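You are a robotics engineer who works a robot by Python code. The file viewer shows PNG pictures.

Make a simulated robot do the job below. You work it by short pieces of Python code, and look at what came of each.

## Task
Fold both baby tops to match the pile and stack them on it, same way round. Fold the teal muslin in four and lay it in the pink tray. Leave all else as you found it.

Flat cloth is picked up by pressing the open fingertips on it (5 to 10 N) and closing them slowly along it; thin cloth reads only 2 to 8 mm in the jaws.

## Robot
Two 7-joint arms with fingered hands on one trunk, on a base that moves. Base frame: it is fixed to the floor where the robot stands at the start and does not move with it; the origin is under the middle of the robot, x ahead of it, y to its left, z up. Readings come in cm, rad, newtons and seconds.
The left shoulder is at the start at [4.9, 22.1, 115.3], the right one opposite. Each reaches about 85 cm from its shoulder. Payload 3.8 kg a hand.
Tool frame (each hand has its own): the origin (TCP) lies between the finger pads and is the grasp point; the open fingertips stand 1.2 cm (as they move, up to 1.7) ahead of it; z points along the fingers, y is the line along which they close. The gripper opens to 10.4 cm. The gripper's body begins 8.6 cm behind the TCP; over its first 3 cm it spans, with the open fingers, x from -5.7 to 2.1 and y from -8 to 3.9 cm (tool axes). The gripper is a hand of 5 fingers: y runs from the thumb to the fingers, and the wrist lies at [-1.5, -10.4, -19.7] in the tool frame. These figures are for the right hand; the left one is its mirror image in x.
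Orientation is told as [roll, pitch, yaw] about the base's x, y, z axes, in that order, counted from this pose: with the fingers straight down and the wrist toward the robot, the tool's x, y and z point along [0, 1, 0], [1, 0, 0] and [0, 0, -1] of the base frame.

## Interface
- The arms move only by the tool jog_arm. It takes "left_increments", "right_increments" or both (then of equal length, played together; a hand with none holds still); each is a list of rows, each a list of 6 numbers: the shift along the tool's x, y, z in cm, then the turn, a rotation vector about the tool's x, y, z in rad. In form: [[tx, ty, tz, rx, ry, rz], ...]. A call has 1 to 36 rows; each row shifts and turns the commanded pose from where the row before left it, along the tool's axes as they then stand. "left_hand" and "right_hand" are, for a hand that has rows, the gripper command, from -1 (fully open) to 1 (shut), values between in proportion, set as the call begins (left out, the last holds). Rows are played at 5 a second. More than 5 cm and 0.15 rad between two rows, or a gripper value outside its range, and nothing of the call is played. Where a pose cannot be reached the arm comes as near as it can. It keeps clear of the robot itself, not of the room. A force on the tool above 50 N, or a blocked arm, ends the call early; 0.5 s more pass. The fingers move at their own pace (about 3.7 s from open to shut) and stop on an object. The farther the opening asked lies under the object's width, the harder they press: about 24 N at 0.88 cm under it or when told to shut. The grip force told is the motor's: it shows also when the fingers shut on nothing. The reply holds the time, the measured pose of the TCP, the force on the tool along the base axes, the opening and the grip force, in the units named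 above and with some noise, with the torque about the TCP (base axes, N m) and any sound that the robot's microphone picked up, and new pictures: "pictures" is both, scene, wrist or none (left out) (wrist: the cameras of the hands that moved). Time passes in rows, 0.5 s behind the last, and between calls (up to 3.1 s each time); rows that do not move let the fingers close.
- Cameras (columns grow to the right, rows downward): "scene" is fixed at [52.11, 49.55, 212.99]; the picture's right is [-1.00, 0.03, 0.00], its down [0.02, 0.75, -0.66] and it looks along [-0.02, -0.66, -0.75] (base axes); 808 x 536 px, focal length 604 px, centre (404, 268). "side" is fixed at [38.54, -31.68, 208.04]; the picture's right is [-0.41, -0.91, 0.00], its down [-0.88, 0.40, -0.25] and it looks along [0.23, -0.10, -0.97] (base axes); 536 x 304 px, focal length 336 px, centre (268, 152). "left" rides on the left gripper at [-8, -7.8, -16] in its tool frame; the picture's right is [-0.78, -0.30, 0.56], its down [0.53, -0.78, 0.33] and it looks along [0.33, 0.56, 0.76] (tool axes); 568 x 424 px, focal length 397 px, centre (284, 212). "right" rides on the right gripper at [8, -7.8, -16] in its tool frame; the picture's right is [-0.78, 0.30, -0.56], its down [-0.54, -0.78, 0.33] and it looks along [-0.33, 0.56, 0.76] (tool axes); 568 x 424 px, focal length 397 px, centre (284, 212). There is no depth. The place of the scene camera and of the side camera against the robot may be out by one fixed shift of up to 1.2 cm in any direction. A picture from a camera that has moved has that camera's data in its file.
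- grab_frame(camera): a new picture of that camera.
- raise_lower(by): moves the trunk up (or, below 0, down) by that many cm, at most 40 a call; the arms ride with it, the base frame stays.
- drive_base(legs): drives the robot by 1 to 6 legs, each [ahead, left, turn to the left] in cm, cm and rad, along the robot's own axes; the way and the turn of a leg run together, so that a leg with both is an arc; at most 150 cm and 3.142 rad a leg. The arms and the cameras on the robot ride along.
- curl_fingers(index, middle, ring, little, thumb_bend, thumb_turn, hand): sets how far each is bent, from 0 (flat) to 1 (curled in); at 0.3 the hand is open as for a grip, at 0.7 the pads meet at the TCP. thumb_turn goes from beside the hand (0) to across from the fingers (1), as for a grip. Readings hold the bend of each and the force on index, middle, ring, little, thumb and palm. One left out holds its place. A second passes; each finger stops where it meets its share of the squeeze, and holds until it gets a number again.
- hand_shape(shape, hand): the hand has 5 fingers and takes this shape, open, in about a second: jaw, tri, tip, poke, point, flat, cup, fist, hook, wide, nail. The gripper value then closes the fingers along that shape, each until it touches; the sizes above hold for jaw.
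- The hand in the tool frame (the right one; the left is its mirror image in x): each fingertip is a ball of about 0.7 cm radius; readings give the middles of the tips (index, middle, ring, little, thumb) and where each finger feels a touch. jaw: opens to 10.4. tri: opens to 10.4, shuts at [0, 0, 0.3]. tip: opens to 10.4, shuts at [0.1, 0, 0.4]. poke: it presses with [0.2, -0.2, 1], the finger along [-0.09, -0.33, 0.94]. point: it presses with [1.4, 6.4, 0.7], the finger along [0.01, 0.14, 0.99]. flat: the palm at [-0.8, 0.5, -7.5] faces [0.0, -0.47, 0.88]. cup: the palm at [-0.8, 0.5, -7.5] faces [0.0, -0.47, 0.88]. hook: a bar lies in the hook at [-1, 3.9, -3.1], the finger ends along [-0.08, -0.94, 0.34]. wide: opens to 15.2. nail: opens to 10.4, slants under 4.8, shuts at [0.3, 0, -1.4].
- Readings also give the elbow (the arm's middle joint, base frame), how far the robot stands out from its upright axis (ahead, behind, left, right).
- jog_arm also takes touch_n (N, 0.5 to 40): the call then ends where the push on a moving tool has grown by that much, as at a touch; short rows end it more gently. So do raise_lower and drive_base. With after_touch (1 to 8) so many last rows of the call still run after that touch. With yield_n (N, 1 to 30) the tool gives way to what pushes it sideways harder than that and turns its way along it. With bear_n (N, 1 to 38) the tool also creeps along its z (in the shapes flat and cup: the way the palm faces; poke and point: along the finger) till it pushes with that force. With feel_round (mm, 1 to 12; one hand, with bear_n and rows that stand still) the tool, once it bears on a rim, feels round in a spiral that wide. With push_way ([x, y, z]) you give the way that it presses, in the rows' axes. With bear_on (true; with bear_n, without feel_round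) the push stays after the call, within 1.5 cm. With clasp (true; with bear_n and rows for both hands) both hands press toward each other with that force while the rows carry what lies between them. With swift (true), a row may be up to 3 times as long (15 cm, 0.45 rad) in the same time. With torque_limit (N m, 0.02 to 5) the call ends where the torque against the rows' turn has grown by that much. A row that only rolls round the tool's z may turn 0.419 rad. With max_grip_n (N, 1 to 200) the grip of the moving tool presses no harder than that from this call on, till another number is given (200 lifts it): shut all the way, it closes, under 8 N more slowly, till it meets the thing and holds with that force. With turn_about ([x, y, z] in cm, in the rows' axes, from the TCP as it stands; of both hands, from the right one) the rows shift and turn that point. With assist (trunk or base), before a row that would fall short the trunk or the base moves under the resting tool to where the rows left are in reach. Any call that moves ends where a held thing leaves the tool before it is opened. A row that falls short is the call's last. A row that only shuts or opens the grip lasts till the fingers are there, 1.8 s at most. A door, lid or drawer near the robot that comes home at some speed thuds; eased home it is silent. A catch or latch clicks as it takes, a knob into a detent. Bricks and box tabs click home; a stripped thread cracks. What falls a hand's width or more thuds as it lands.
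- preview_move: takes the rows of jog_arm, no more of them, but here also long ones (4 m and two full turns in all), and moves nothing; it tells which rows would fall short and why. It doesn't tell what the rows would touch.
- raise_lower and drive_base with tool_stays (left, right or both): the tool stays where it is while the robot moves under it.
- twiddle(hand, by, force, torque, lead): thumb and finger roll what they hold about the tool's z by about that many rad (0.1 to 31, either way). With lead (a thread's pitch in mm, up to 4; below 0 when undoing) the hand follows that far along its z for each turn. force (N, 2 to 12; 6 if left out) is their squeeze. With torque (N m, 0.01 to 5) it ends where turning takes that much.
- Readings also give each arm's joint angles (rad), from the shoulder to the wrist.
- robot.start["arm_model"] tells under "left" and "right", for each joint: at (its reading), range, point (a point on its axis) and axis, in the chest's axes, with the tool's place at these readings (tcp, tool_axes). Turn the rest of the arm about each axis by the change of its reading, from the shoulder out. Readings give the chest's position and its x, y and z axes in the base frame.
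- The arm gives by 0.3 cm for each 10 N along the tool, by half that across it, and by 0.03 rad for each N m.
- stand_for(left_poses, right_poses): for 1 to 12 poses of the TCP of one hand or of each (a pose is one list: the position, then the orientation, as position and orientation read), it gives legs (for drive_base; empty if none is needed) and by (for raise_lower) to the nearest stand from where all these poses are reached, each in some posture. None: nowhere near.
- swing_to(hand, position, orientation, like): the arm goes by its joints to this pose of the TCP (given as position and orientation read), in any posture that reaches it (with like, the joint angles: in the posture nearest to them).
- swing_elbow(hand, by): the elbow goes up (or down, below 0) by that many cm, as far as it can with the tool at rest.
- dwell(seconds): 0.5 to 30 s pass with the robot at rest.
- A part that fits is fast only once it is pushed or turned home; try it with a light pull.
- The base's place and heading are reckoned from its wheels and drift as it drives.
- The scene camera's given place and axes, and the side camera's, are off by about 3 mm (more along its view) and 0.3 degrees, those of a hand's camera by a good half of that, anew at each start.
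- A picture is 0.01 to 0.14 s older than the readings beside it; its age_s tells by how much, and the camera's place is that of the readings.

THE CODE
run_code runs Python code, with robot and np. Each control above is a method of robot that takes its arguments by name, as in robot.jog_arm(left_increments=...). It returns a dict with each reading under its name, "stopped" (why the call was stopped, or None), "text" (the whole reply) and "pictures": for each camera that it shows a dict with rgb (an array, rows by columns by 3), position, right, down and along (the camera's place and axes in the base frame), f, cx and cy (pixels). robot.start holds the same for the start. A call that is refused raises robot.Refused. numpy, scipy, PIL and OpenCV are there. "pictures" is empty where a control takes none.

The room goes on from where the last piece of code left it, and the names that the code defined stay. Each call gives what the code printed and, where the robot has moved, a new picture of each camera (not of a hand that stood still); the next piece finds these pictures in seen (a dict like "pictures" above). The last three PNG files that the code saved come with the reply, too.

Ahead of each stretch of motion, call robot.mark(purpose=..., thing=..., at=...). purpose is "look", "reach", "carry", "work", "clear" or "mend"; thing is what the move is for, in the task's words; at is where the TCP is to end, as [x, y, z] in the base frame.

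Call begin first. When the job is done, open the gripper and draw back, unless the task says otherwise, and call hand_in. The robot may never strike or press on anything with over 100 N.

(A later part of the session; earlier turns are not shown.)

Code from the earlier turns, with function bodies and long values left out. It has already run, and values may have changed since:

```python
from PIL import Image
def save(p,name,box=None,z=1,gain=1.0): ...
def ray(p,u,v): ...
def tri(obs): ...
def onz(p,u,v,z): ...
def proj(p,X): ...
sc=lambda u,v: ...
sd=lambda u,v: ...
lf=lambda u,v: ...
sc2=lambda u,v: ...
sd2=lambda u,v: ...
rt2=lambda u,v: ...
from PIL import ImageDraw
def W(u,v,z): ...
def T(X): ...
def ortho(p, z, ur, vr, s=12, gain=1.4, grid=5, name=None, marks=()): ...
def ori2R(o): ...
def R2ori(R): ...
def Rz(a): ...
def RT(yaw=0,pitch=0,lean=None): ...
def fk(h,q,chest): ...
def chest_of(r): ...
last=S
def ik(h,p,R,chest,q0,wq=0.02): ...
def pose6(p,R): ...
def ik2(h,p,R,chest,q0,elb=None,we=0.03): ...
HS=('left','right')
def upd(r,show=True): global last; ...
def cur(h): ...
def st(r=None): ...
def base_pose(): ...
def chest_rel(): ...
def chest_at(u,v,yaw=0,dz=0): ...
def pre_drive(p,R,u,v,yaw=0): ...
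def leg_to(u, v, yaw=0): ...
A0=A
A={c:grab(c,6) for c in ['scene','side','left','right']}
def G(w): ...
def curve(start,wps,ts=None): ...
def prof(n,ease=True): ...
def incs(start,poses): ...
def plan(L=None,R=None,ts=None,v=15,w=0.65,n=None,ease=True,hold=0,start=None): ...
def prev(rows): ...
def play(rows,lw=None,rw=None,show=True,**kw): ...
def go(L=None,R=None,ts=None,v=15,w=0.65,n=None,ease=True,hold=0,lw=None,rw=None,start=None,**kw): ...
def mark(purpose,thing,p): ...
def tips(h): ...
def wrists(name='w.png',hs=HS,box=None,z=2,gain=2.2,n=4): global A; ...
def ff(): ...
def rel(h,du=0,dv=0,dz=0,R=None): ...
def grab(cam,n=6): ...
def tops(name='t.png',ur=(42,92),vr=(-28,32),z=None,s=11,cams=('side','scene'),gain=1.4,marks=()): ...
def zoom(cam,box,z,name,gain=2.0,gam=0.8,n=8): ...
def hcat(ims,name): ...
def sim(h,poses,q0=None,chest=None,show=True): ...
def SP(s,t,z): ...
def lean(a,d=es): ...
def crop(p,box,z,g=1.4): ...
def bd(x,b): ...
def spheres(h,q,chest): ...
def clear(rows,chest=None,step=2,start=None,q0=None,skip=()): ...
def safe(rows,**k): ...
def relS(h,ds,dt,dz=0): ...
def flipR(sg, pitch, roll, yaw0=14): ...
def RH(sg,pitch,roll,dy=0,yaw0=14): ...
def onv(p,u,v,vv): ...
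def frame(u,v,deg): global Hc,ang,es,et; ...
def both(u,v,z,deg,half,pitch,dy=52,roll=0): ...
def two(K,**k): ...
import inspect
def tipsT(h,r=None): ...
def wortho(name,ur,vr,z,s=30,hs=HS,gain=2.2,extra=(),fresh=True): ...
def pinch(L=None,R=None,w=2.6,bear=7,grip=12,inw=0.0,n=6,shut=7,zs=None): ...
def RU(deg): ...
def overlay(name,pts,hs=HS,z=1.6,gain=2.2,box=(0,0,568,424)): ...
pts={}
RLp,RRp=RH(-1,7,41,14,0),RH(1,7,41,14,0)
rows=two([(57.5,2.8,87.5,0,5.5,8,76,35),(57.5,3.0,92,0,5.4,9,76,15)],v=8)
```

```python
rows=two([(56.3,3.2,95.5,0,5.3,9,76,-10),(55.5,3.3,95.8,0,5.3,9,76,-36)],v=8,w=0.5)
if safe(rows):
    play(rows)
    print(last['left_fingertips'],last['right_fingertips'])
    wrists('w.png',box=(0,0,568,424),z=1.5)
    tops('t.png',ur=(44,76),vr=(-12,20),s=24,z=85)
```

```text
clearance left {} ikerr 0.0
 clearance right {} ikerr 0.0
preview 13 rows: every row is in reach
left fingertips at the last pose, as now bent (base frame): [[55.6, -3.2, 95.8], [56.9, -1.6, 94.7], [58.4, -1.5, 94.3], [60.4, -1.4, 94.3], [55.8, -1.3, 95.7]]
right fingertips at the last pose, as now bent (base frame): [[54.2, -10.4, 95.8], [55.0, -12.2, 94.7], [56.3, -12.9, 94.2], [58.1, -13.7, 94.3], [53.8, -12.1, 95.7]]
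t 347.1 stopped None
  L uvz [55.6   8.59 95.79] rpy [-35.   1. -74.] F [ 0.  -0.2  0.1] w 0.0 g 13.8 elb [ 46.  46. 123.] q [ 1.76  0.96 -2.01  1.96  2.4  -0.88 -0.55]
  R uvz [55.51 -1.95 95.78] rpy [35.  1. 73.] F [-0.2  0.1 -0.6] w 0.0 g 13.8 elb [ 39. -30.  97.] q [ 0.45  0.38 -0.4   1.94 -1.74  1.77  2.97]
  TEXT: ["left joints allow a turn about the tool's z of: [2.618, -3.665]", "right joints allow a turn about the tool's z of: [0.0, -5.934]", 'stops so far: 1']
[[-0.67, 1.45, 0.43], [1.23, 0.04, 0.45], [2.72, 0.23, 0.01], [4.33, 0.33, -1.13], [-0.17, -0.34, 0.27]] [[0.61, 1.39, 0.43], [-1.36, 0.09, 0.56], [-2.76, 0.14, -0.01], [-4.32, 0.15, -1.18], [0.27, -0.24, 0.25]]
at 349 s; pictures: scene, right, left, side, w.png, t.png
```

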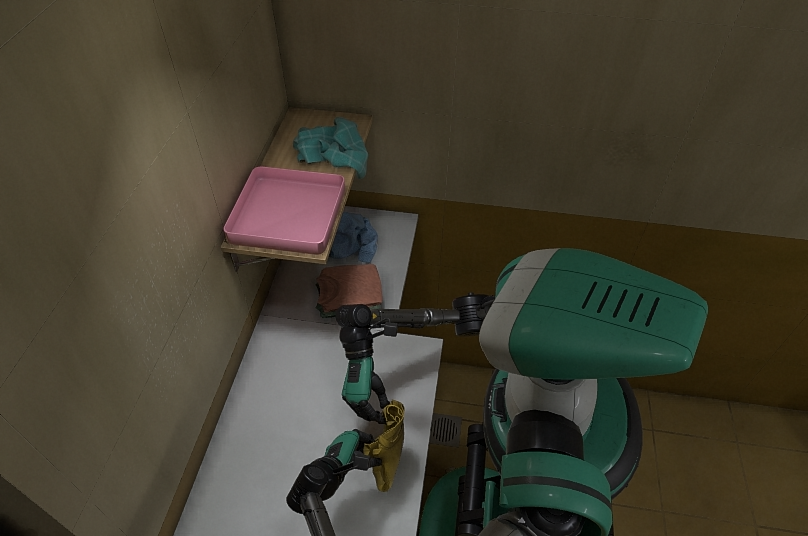

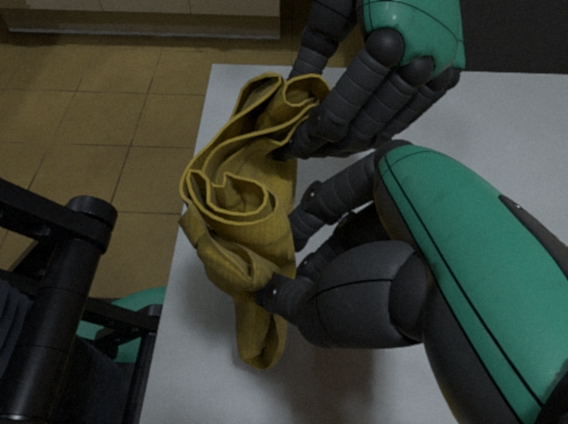

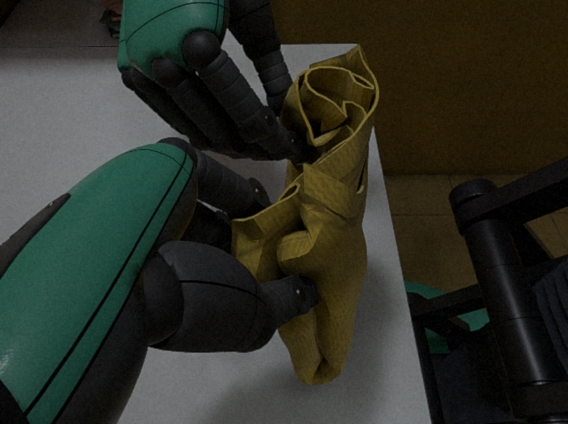

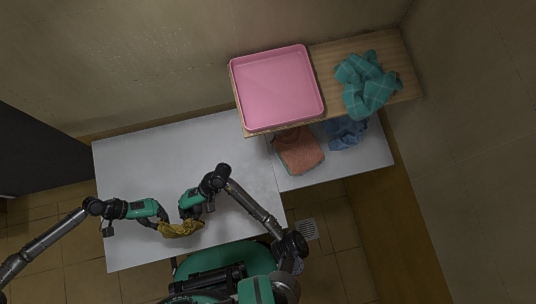

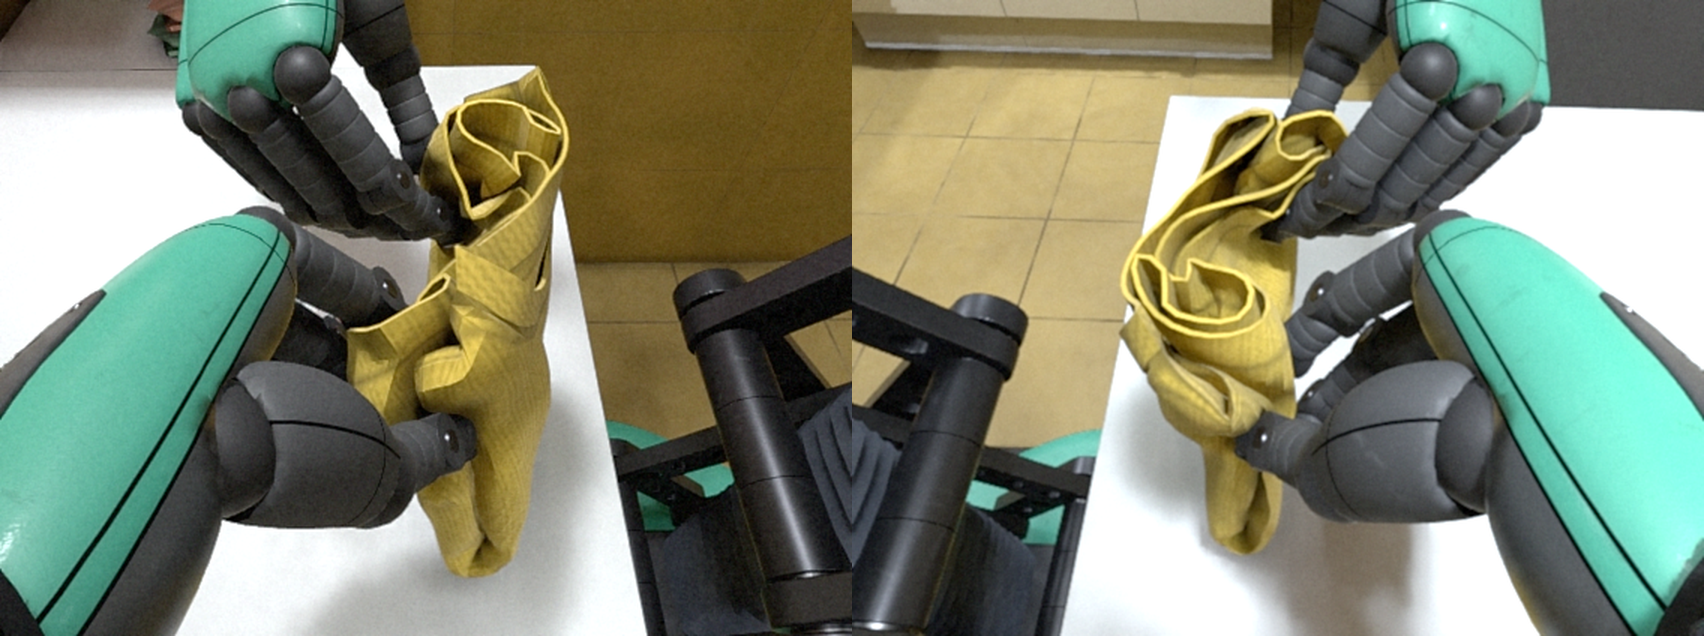

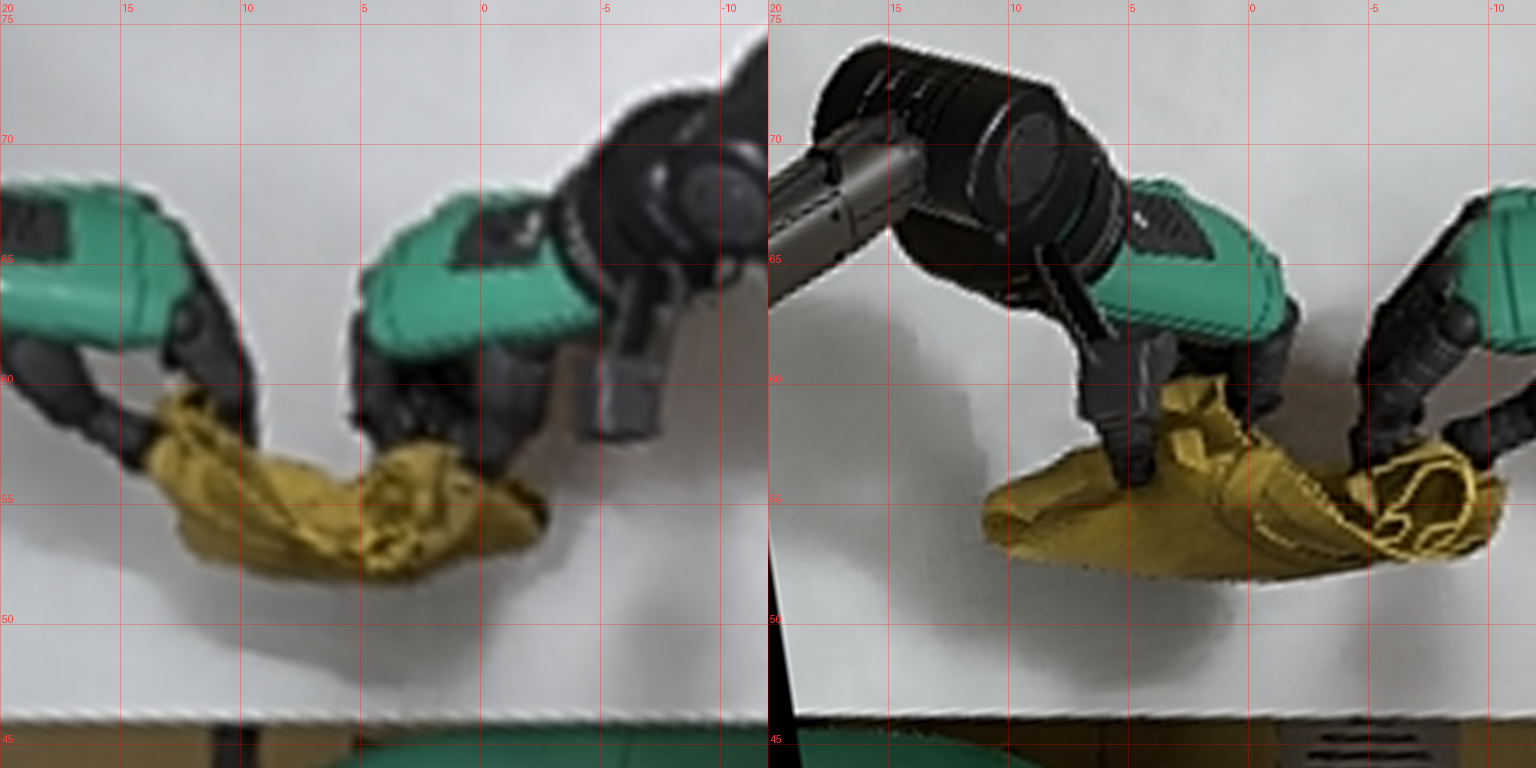

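```python
for ro_ in (-72,-66,-60):
    rows=two([(57,3.3,93.3,0,5.3,9,76,-54),(59.5,3.3,88.8,0,5.3,9,76,ro_)],v=8,w=0.5)
    if safe(rows):
        print('using',ro_);play(rows)
        wrists('w.png',box=(0,0,568,424),z=1.5)
        tops('t.png',ur=(44,76),vr=(-12,20),s=24,z=85)
        break
```

```text
clearance left {'table': (np.float64(1.8), 'knuck', 9)} ikerr 0.0
 clearance right {'table': (np.float64(1.8), 'knuck', 9)} ikerr 0.0
preview 10 rows: every row is in reach
left fingertips at the last pose, as now bent (base frame): [[59.5, -3.9, 89.0], [60.0, -2.1, 87.5], [61.0, -2.0, 86.3], [62.6, -1.8, 85.2], [59.7, -2.0, 89.0]]
right fingertips at the last pose, as now bent (base frame): [[58.2, -11.1, 89.1], [58.1, -12.8, 87.5], [58.9, -13.4, 86.3], [60.4, -14.2, 85.3], [57.7, -12.8, 89.0]]
using -72
t 354.4 stopped None
  L uvz [59.44  8.63 88.79] rpy [-70.  10. -77.] F [-0.6  0.1 -0.1] w 0.0 g 14.5 elb [ 50.  37. 111.] q [ 1.21  0.57 -1.65  1.13  2.54 -1.48 -0.51]
  R uvz [59.5  -1.98 88.85] rpy [69. 10. 77.] F [-0.1  0.  -0.2] w 0.0 g 13.9 elb [ 46. -28. 102.] q [ 0.79  0.35 -0.84  1.09 -1.27  1.75  2.88]
  TEXT: ["left joints allow a turn about the tool's z of: [0.698, -2.618]", "right joints allow a turn about the tool's z of: [0.175, -0.524]", 'stops so far: 1']
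at 355 s; pictures: scene, right, left, side, w.png, t.png
```

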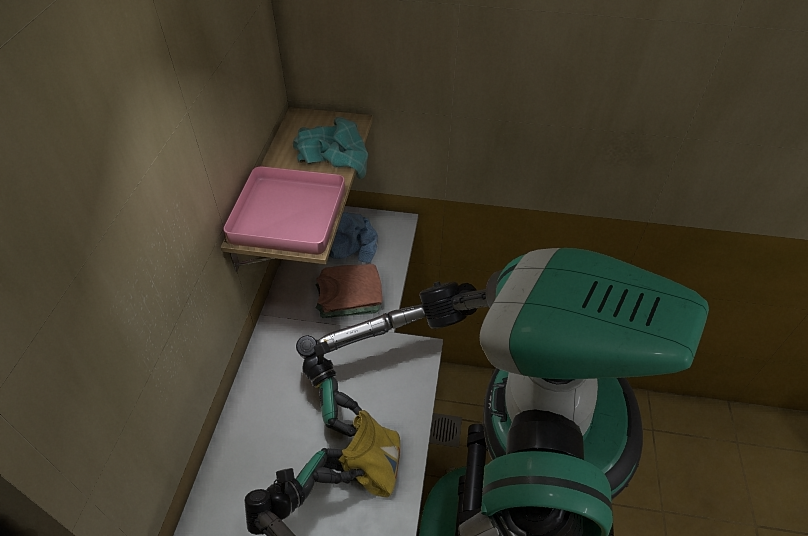

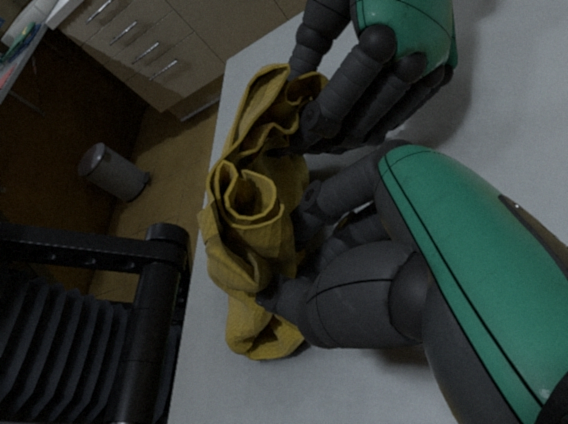

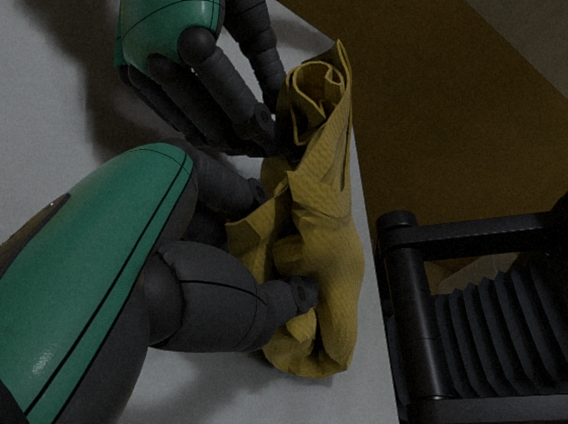

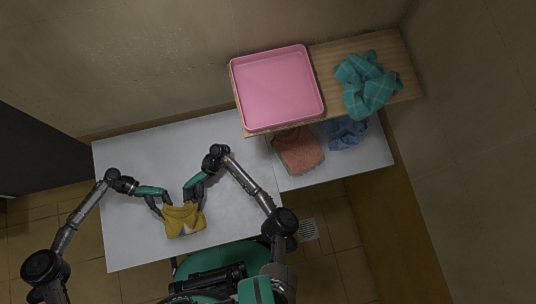

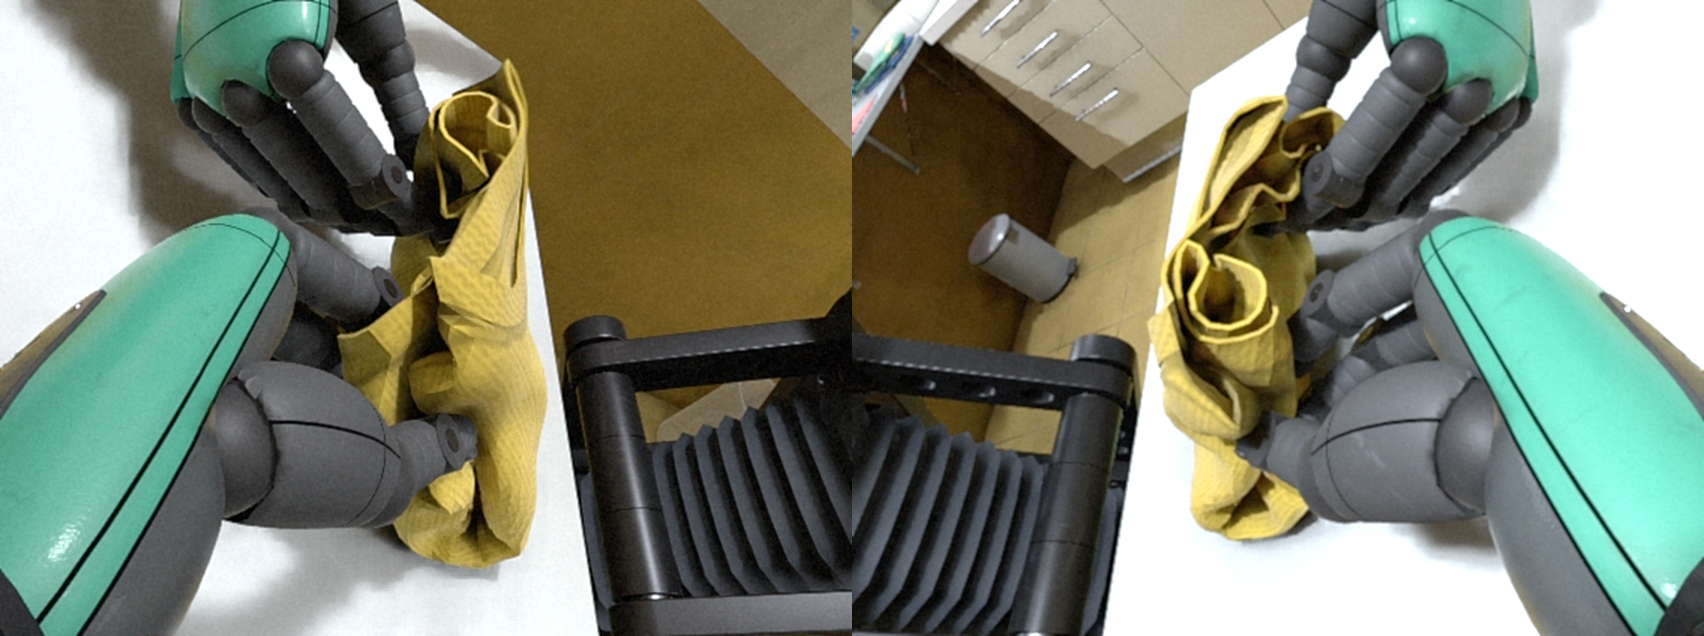

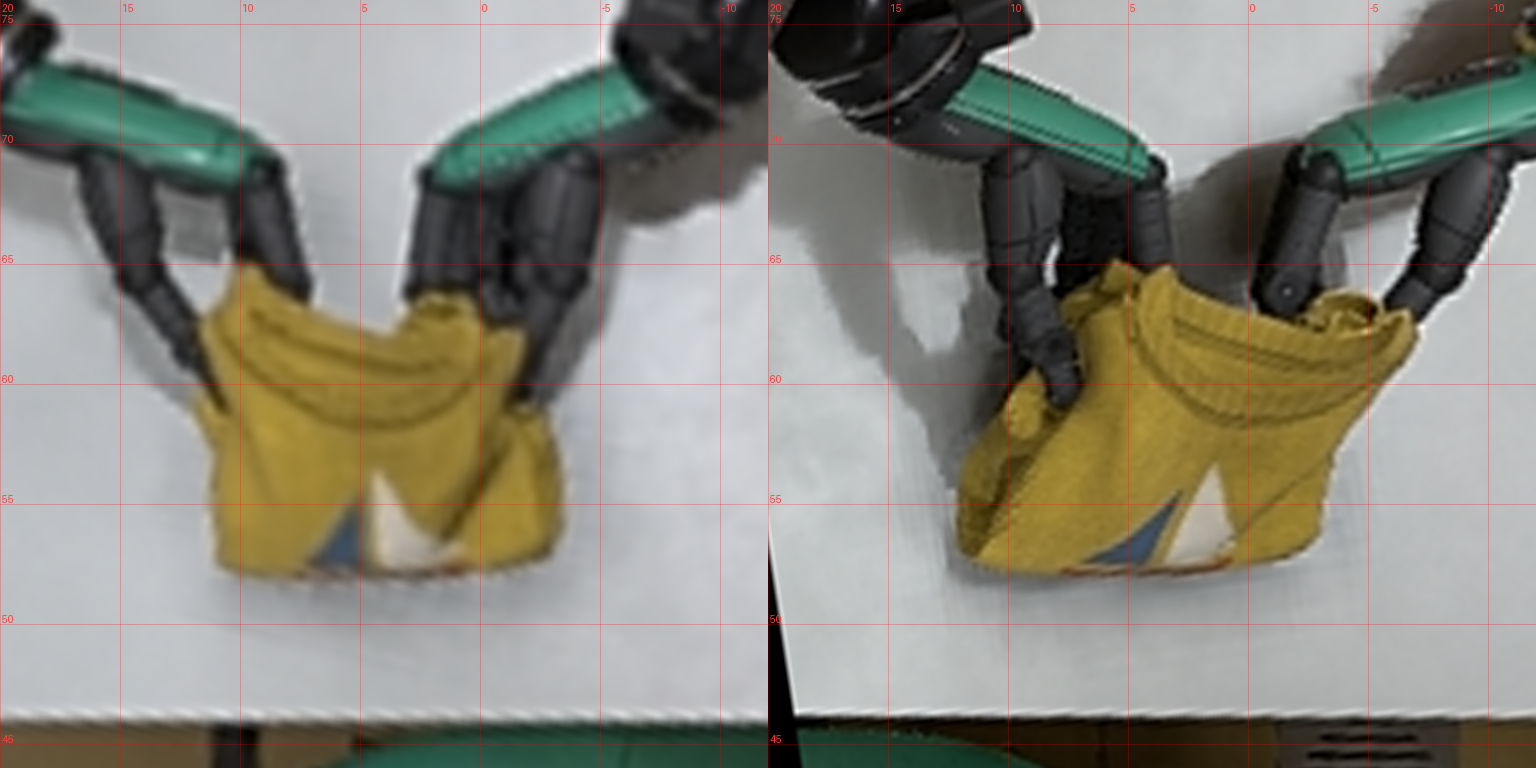

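```python
r1=two([(61.3,3.3,88.3,0,5.4,9,76,-72)],n=4)
K2=[(62.3,3.3,88.2,0,5.8,9,76,-72),(66,3.3,88.3,0,6.6,9,74,-68),(67.5,3.3,88.6,0,10.5,9,72,-60),(67,3.3,91,0,14,9,70,-38)]
s0=dict(zip(HS,both(61.3,3.3,88.3,0,5.4,9,76,-72)))
r2=two(K2,ts=[1.0,1.9,2.8,3.8],n=19,start=s0)
allr={h:r1[h]+r2[h] for h in HS}
if safe(allr):
    play(r1,show=False)
    mark('clear','yellow baby top',W(67,17.3,91))
    play(two(K2,ts=[1.0,1.9,2.8,3.8],n=19),lw=3.2,rw=3.2)
    wrists('w.png',box=(0,0,568,424),z=1.5)
    tops('t.png',ur=(44,76),vr=(-12,20),s=24,z=85)
```

```text
clearance left {'table': (np.float64(1.2), 'knuck', 8)} ikerr 0.0
 clearance right {'shelf': (np.float64(2.4), 'wrist', 22), 'table': (np.float64(1.2), 'knuck', 8), 'strutL2': (np.float64(2.1), 'wrist', 22), 'strutL3': (np.float64(1.9), 'wrist', 22)} ikerr 0.0
preview 23 rows: every row is in reach
left fingertips at the last pose, as now bent (base frame): [[68.6, 3.3, 90.9], [69.7, 5.0, 89.9], [71.2, 5.2, 89.5], [73.2, 5.5, 89.5], [68.6, 5.1, 90.9]]
right fingertips at the last pose, as now bent (base frame): [[64.0, -21.0, 91.0], [64.6, -23.1, 89.9], [65.9, -23.9, 89.4], [67.6, -24.8, 89.5], [63.5, -22.7, 90.9]]
t 360.9 stopped None
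  L uvz [66.94 17.22 90.98] rpy [-35.   5. -69.] F [ 0.1 -0.1 -0.4] w 3.25 g 0.1 elb [ 47.  44. 115.] q [ 1.33  0.87 -1.54  1.39  2.23 -1.25 -0.66]
  R uvz [ 66.99 -10.74  91.06] rpy [36.  5. 68.] F [-0.1  0.2 -0.4] w 3.16 g 0.0 elb [ 45. -37. 107.] q [ 0.89  0.67 -0.85  1.39 -1.37  1.51  2.67]
  TEXT: ["left joints allow a turn about the tool's z of: [1.047, -3.316]", "right joints allow a turn about the tool's z of: [0.175, -0.873]", 'stops so far: 1']
at 361 s; pictures: scene, right, left, side, w.png, t.png
```

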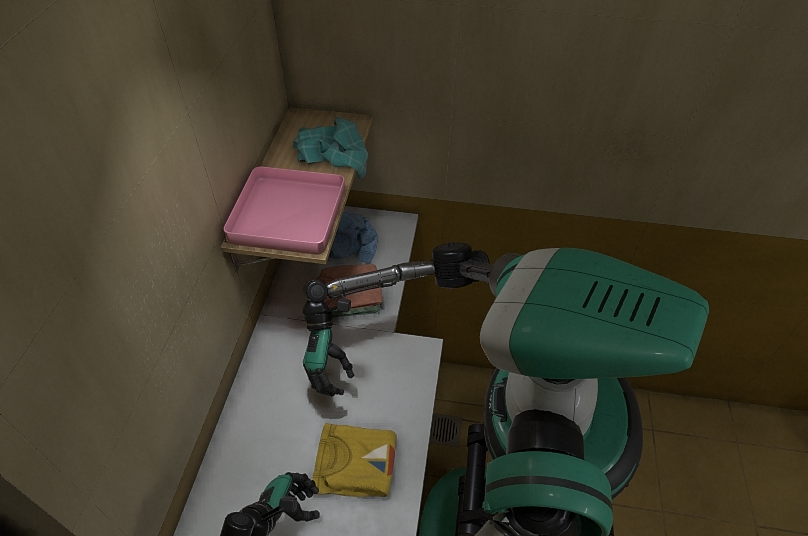

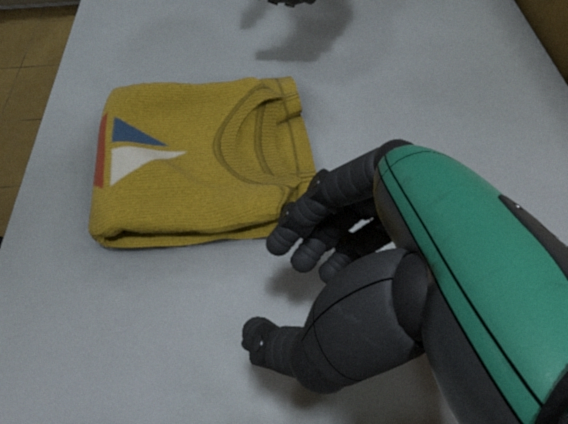

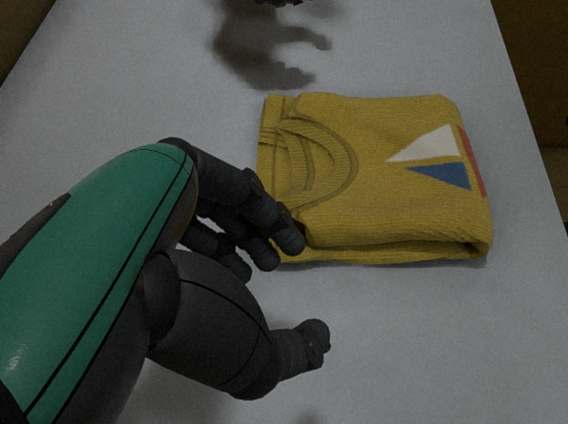

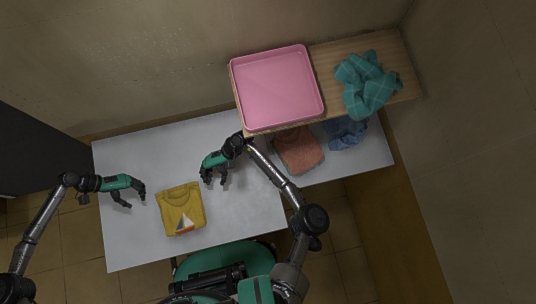

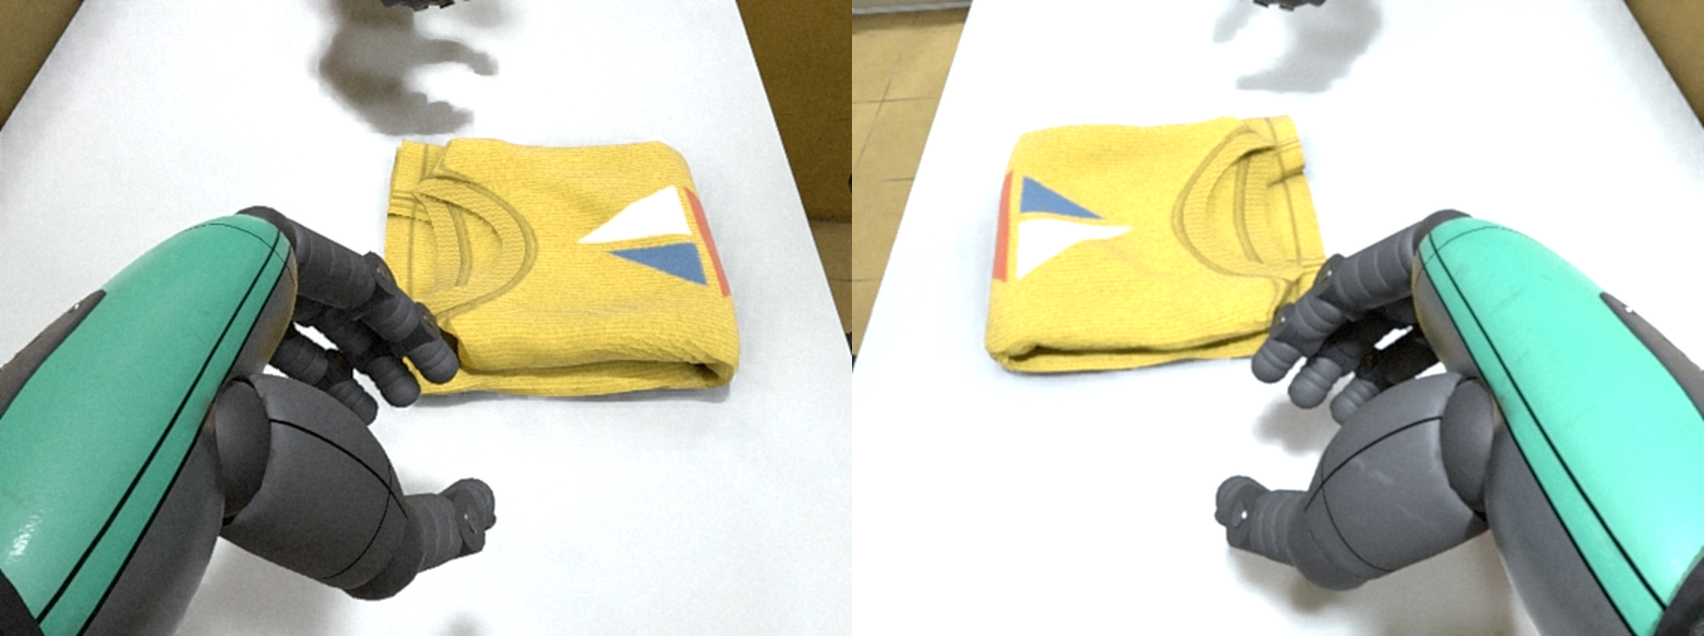

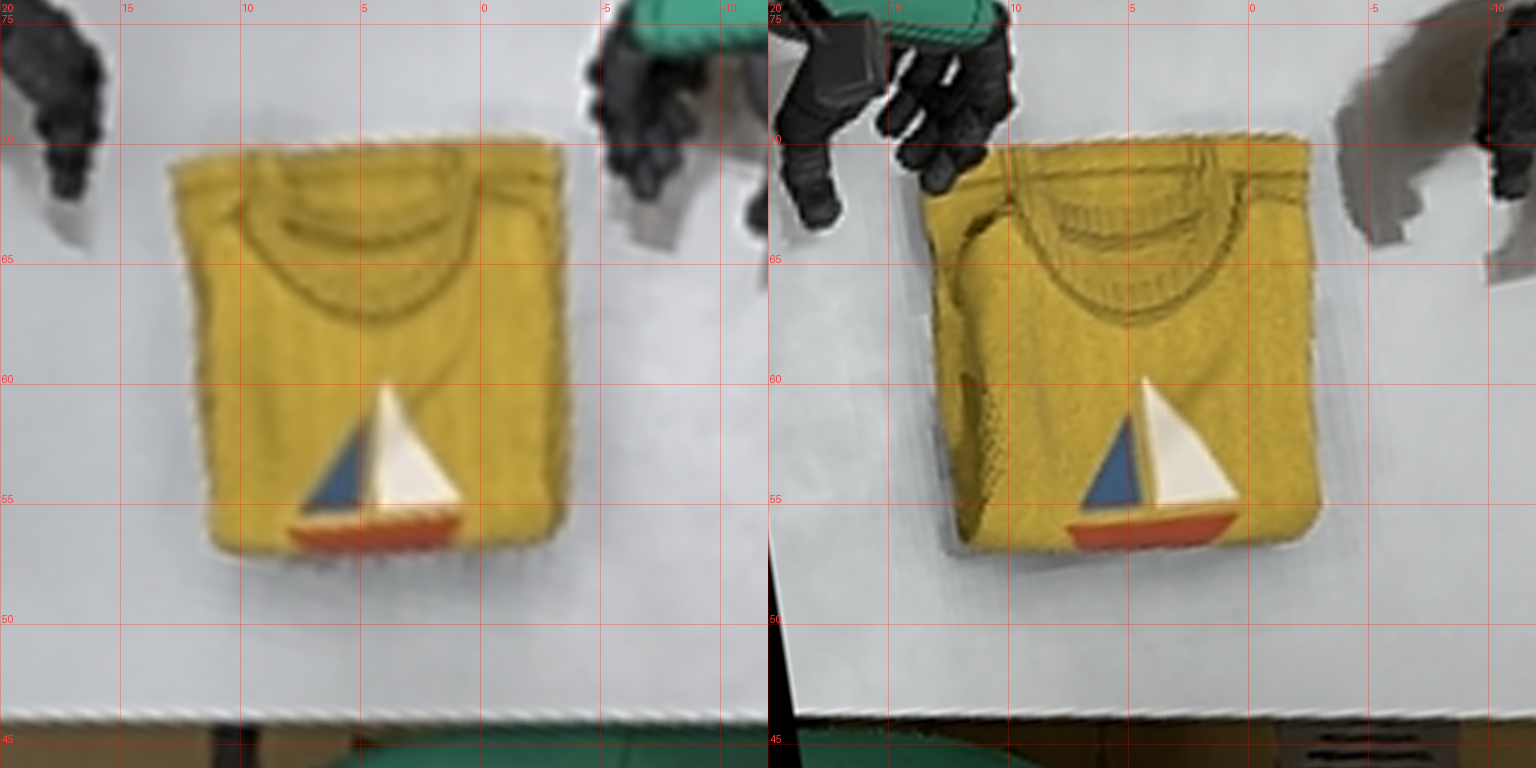

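```python
A['scene']=grab('scene',16);A['side']=grab('side',16)
hcat([ortho(A['side'],86.5,(58,88),(-57,-27),26,1.7),ortho(A['scene'],86.5,(58,88),(-57,-27),26,1.7)],'t.png')
im=Image.fromarray((255*np.clip(A0['scene']['rgb']*1.6/255,0,1)**0.8).astype(np.uint8)).resize((1616,1072),Image.LANCZOS);im.save('s.png')
ims=[Image.fromarray((255*np.clip(A0[h]['rgb']*2/255,0,1)**0.8).astype(np.uint8)).resize((852,636)) for h in HS];hcat(ims,'w.png')
```

```text
at 361 s; pictures: t.png, s.png, w.png
```

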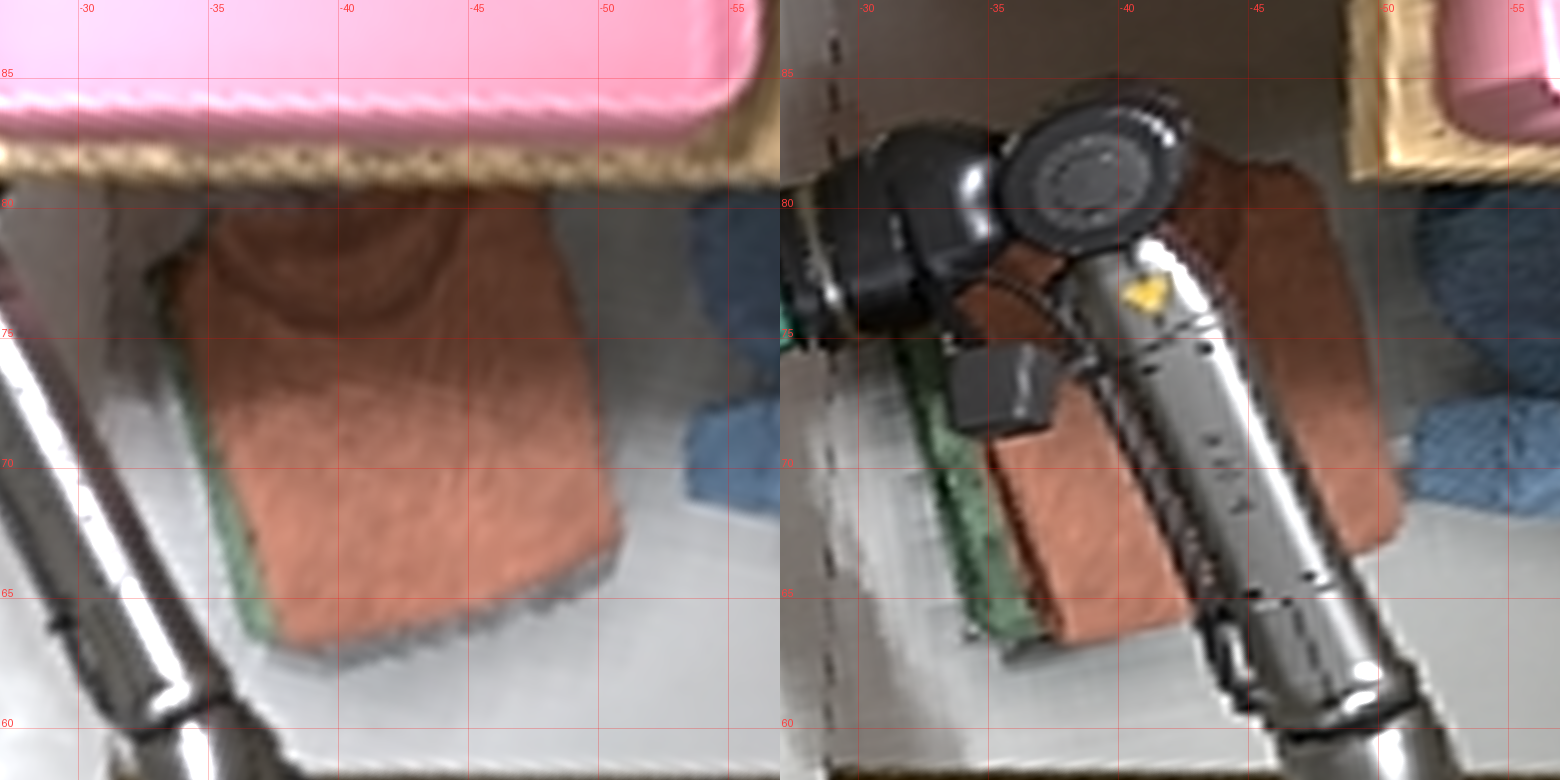

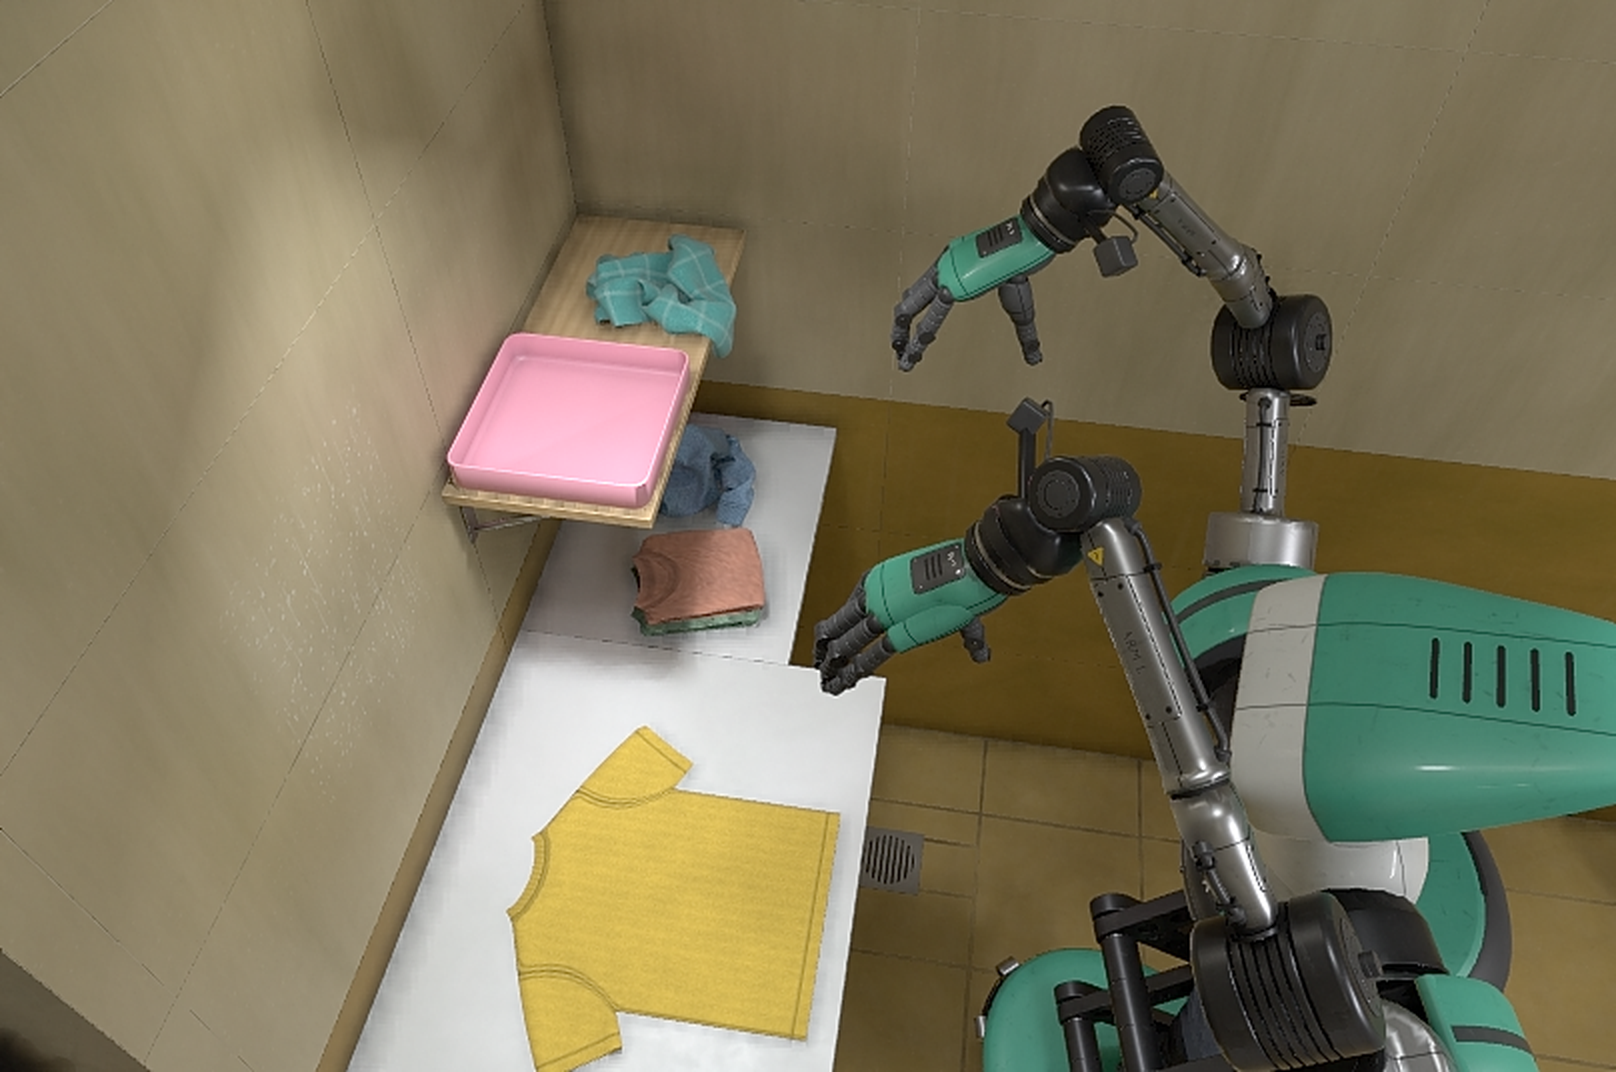

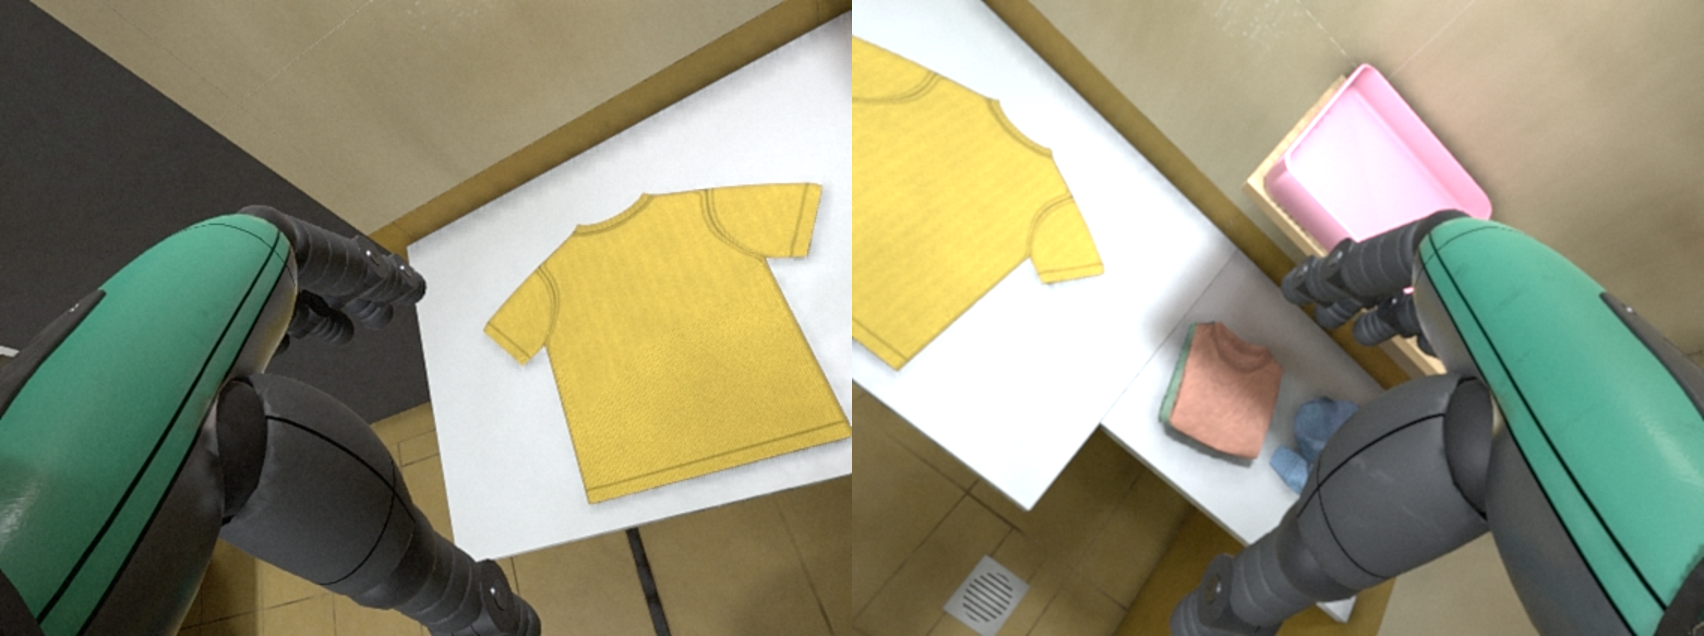

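```python
PK=[(64,4.5,92,3,9,8,76,5),(63.2,4.5,89.5,3,6.3,7,76,33),(63.2,4.5,84.5,3,5.6,7,76,35),(63,4.5,96,3,5.6,7,76,35)]
PL=[(66,-30,97,10,5.6,7,76,35),(71.5,-42.4,95,15.3,5.6,7,76,35),(74.5,-41.6,88.5,15.3,5.6,7,76,35)]
for stand in [(22,-16,0),(22,-22,0),(20,-20,-10)]:
    print('STAND',stand)
    for i,h in enumerate(HS):
        q=sim(h,[both(*k)[i] for k in PK],show=(stand[1]==-16))
        sim(h,[both(*k)[i] for k in PL],q0=q,chest=chest_at(*stand))
    P=[both(*k) for k in PK]+[tuple(pre_drive(p,R_,*stand) for p,R_ in both(*k)) for k in PL]
    rows=plan([p[0] for p in P],[p[1] for p in P],v=25,w=0.7);prev(rows)
```

```text
STAND (22, -16, 0)
[64. 13. 92.] q [ 0.63  1.13 -0.83  2.14  1.46 -0.83 -0.58] err 0.0 elb [ 36.  49. 111.] wr [ 60.  26. 110.]
[63. 11. 90.] q [ 0.26  1.12 -0.78  2.33  0.57 -0.5  -0.32] err 0.0 elb [ 32.  49. 108.] wr [ 51.  23. 104.]
[63. 10. 84.] q [ 0.21  1.04 -0.86  2.21  0.38 -0.4  -0.29] err 0.0 elb [ 31.  48. 105.] wr [50. 22. 99.]
[63. 10. 96.] q [ 0.39  1.18 -0.76  2.46  0.62 -0.61 -0.23] err 0.0 elb [ 33.  50. 110.] wr [ 50.  22. 110.]
[ 65. -24.  97.] q [ 0.78  0.47 -1.16  2.16  0.21 -1.09  0.07] err 0.0 elb [ 44.  17. 102.] wr [ 51. -14. 111.]
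[ 70. -37.  95.] q [ 1.07  0.05 -1.42  1.63  0.13 -1.06  0.36] err 0.0 elb [ 50.   5. 106.] wr [ 55. -28. 109.]
[ 73. -36.  88.] q [ 0.96  0.04 -1.4   1.44  0.03 -0.87  0.33] err 0.0 elb [ 48.   4. 104.] wr [ 58. -27. 103.]
[64. -4. 92.] q [ 0.66  0.87 -0.82  2.03 -1.76  1.    2.53] err 0.0 elb [ 39. -41. 106.] wr [ 62. -18. 110.]
[64. -2. 90.] q [-0.04  0.44 -0.37  2.24 -2.37  0.97  2.06] err 0.0 elb [ 26. -32.  95.] wr [ 53. -15. 104.]
[63. -1. 84.] q [-0.12  0.38 -0.39  2.12 -2.37  0.83  1.89] err 0.0 elb [ 24. -30.  94.] wr [ 52. -14.  99.]
[63. -1. 96.] q [ 0.05  0.43 -0.37  2.37 -2.41  1.11  2.19] err 0.0 elb [ 28. -31.  95.] wr [ 52. -14. 110.]
[ 67. -36.  97.] q [ 0.5   1.42 -0.71  2.1  -1.04  0.54  1.51] err 0.0 elb [ 30. -67. 117.] wr [ 58. -50. 111.]
[ 73. -48.  95.] q [ 0.76  1.3  -0.87  1.54 -0.71  0.98  1.02] err 0.0 elb [ 33. -66. 115.] wr [ 65. -63. 109.]
[ 76. -47.  88.] q [ 0.81  1.12 -0.98  1.31 -0.73  0.98  0.9 ] err 0.0 elb [ 36. -63. 112.] wr [ 68. -62. 103.]
preview 42 rows: every row is in reach
left fingertips at the last pose, as now bent (base frame): [[69.9, -33.9, 88.6], [71.2, -33.4, 89.5], [72.4, -32.9, 90.7], [72.7, -32.5, 92.6], [69.4, -29.3, 87.9]]
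right fingertips at the last pose, as now bent (base frame): [[70.4, -40.3, 88.4], [71.7, -40.6, 89.3], [72.9, -41.0, 90.6], [73.4, -41.2, 92.5], [70.6, -45.0, 87.7]]
STAND (22, -22, 0)
[ 65. -24.  97.] q [ 0.68  0.67 -1.04  2.28  0.3  -1.01 -0.02] err 0.0 elb [ 41.  16. 103.] wr [ 51. -14. 111.]
[ 70. -37.  95.] q [ 0.95  0.23 -1.31  1.82  0.13 -1.06  0.25] err 0.0 elb [ 48.   4. 104.] wr [ 55. -28. 109.]
[ 73. -36.  88.] q [ 0.85  0.22 -1.29  1.63  0.05 -0.86  0.21] err 0.0 elb [ 46.   4. 102.] wr [ 58. -27. 103.]
[ 67. -36.  97.] q [ 0.77  1.29 -0.98  2.16 -1.4   0.49  1.88] err 0.0 elb [ 33. -72. 115.] wr [ 58. -50. 111.]
[ 73. -48.  95.] q [ 0.76  1.26 -0.89  1.68 -0.82  0.85  1.16] err 0.0 elb [ 33. -71. 115.] wr [ 65. -63. 109.]
[ 76. -47.  88.] q [ 0.77  1.08 -0.96  1.45 -0.85  0.85  1.04] err 0.0 elb [ 37. -69. 111.] wr [ 68. -62. 103.]
preview 42 rows: every row is in reach
left fingertips at the last pose, as now bent (base frame): [[71.0, -28.0, 88.6], [72.3, -27.5, 89.5], [73.5, -27.0, 90.7], [73.8, -26.6, 92.5], [70.5, -23.4, 87.9]]
right fingertips at the last pose, as now bent (base frame): [[71.5, -34.4, 88.4], [72.8, -34.7, 89.3], [74.0, -35.1, 90.6], [74.5, -35.3, 92.5], [71.7, -39.1, 87.7]]
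STAND (20, -20, -10)
[ 65. -24.  97.] q [ 0.64  0.78 -0.97  2.32  0.24 -1.04  0.11] err 0.0 elb [ 44.  17. 104.] wr [ 51. -14. 111.]
[ 70. -37.  95.] q [ 0.91  0.34 -1.21  1.84  0.09 -1.11  0.27] err 0.0 elb [ 50.   4. 104.] wr [ 55. -28. 109.]
[ 73. -36.  88.] q [ 0.81  0.32 -1.18  1.66  0.01 -0.91  0.25] err 0.0 elb [ 48.   4. 101.] wr [ 58. -27. 103.]
[ 67. -36.  97.] q [ 0.95  1.   -1.08  1.92 -1.34  0.67  1.74] err 0.0 elb [ 30. -68. 111.] wr [ 58. -50. 111.]
[ 73. -48.  95.] q [ 1.07  0.92 -1.1   1.37 -0.9   1.01  1.14] err 0.0 elb [ 32. -67. 112.] wr [ 65. -63. 109.]
[ 76. -47.  88.] q [ 1.04  0.74 -1.12  1.09 -0.89  1.02  0.98] err 0.0 elb [ 36. -63. 110.] wr [ 68. -62. 103.]
preview 42 rows: every row is in reach
left fingertips at the last pose, as now bent (base frame): [[76.7, -21.4, 88.5], [77.9, -20.6, 89.5], [79.0, -19.9, 90.6], [79.3, -19.5, 92.5], [75.4, -16.9, 87.8]]
right fingertips at the last pose, as now bent (base frame): [[78.3, -27.6, 88.4], [79.7, -27.6, 89.3], [80.9, -27.8, 90.6], [81.4, -27.9, 92.5], [79.3, -32.1, 87.7]]
at 361 s; pictures: scene, side
```

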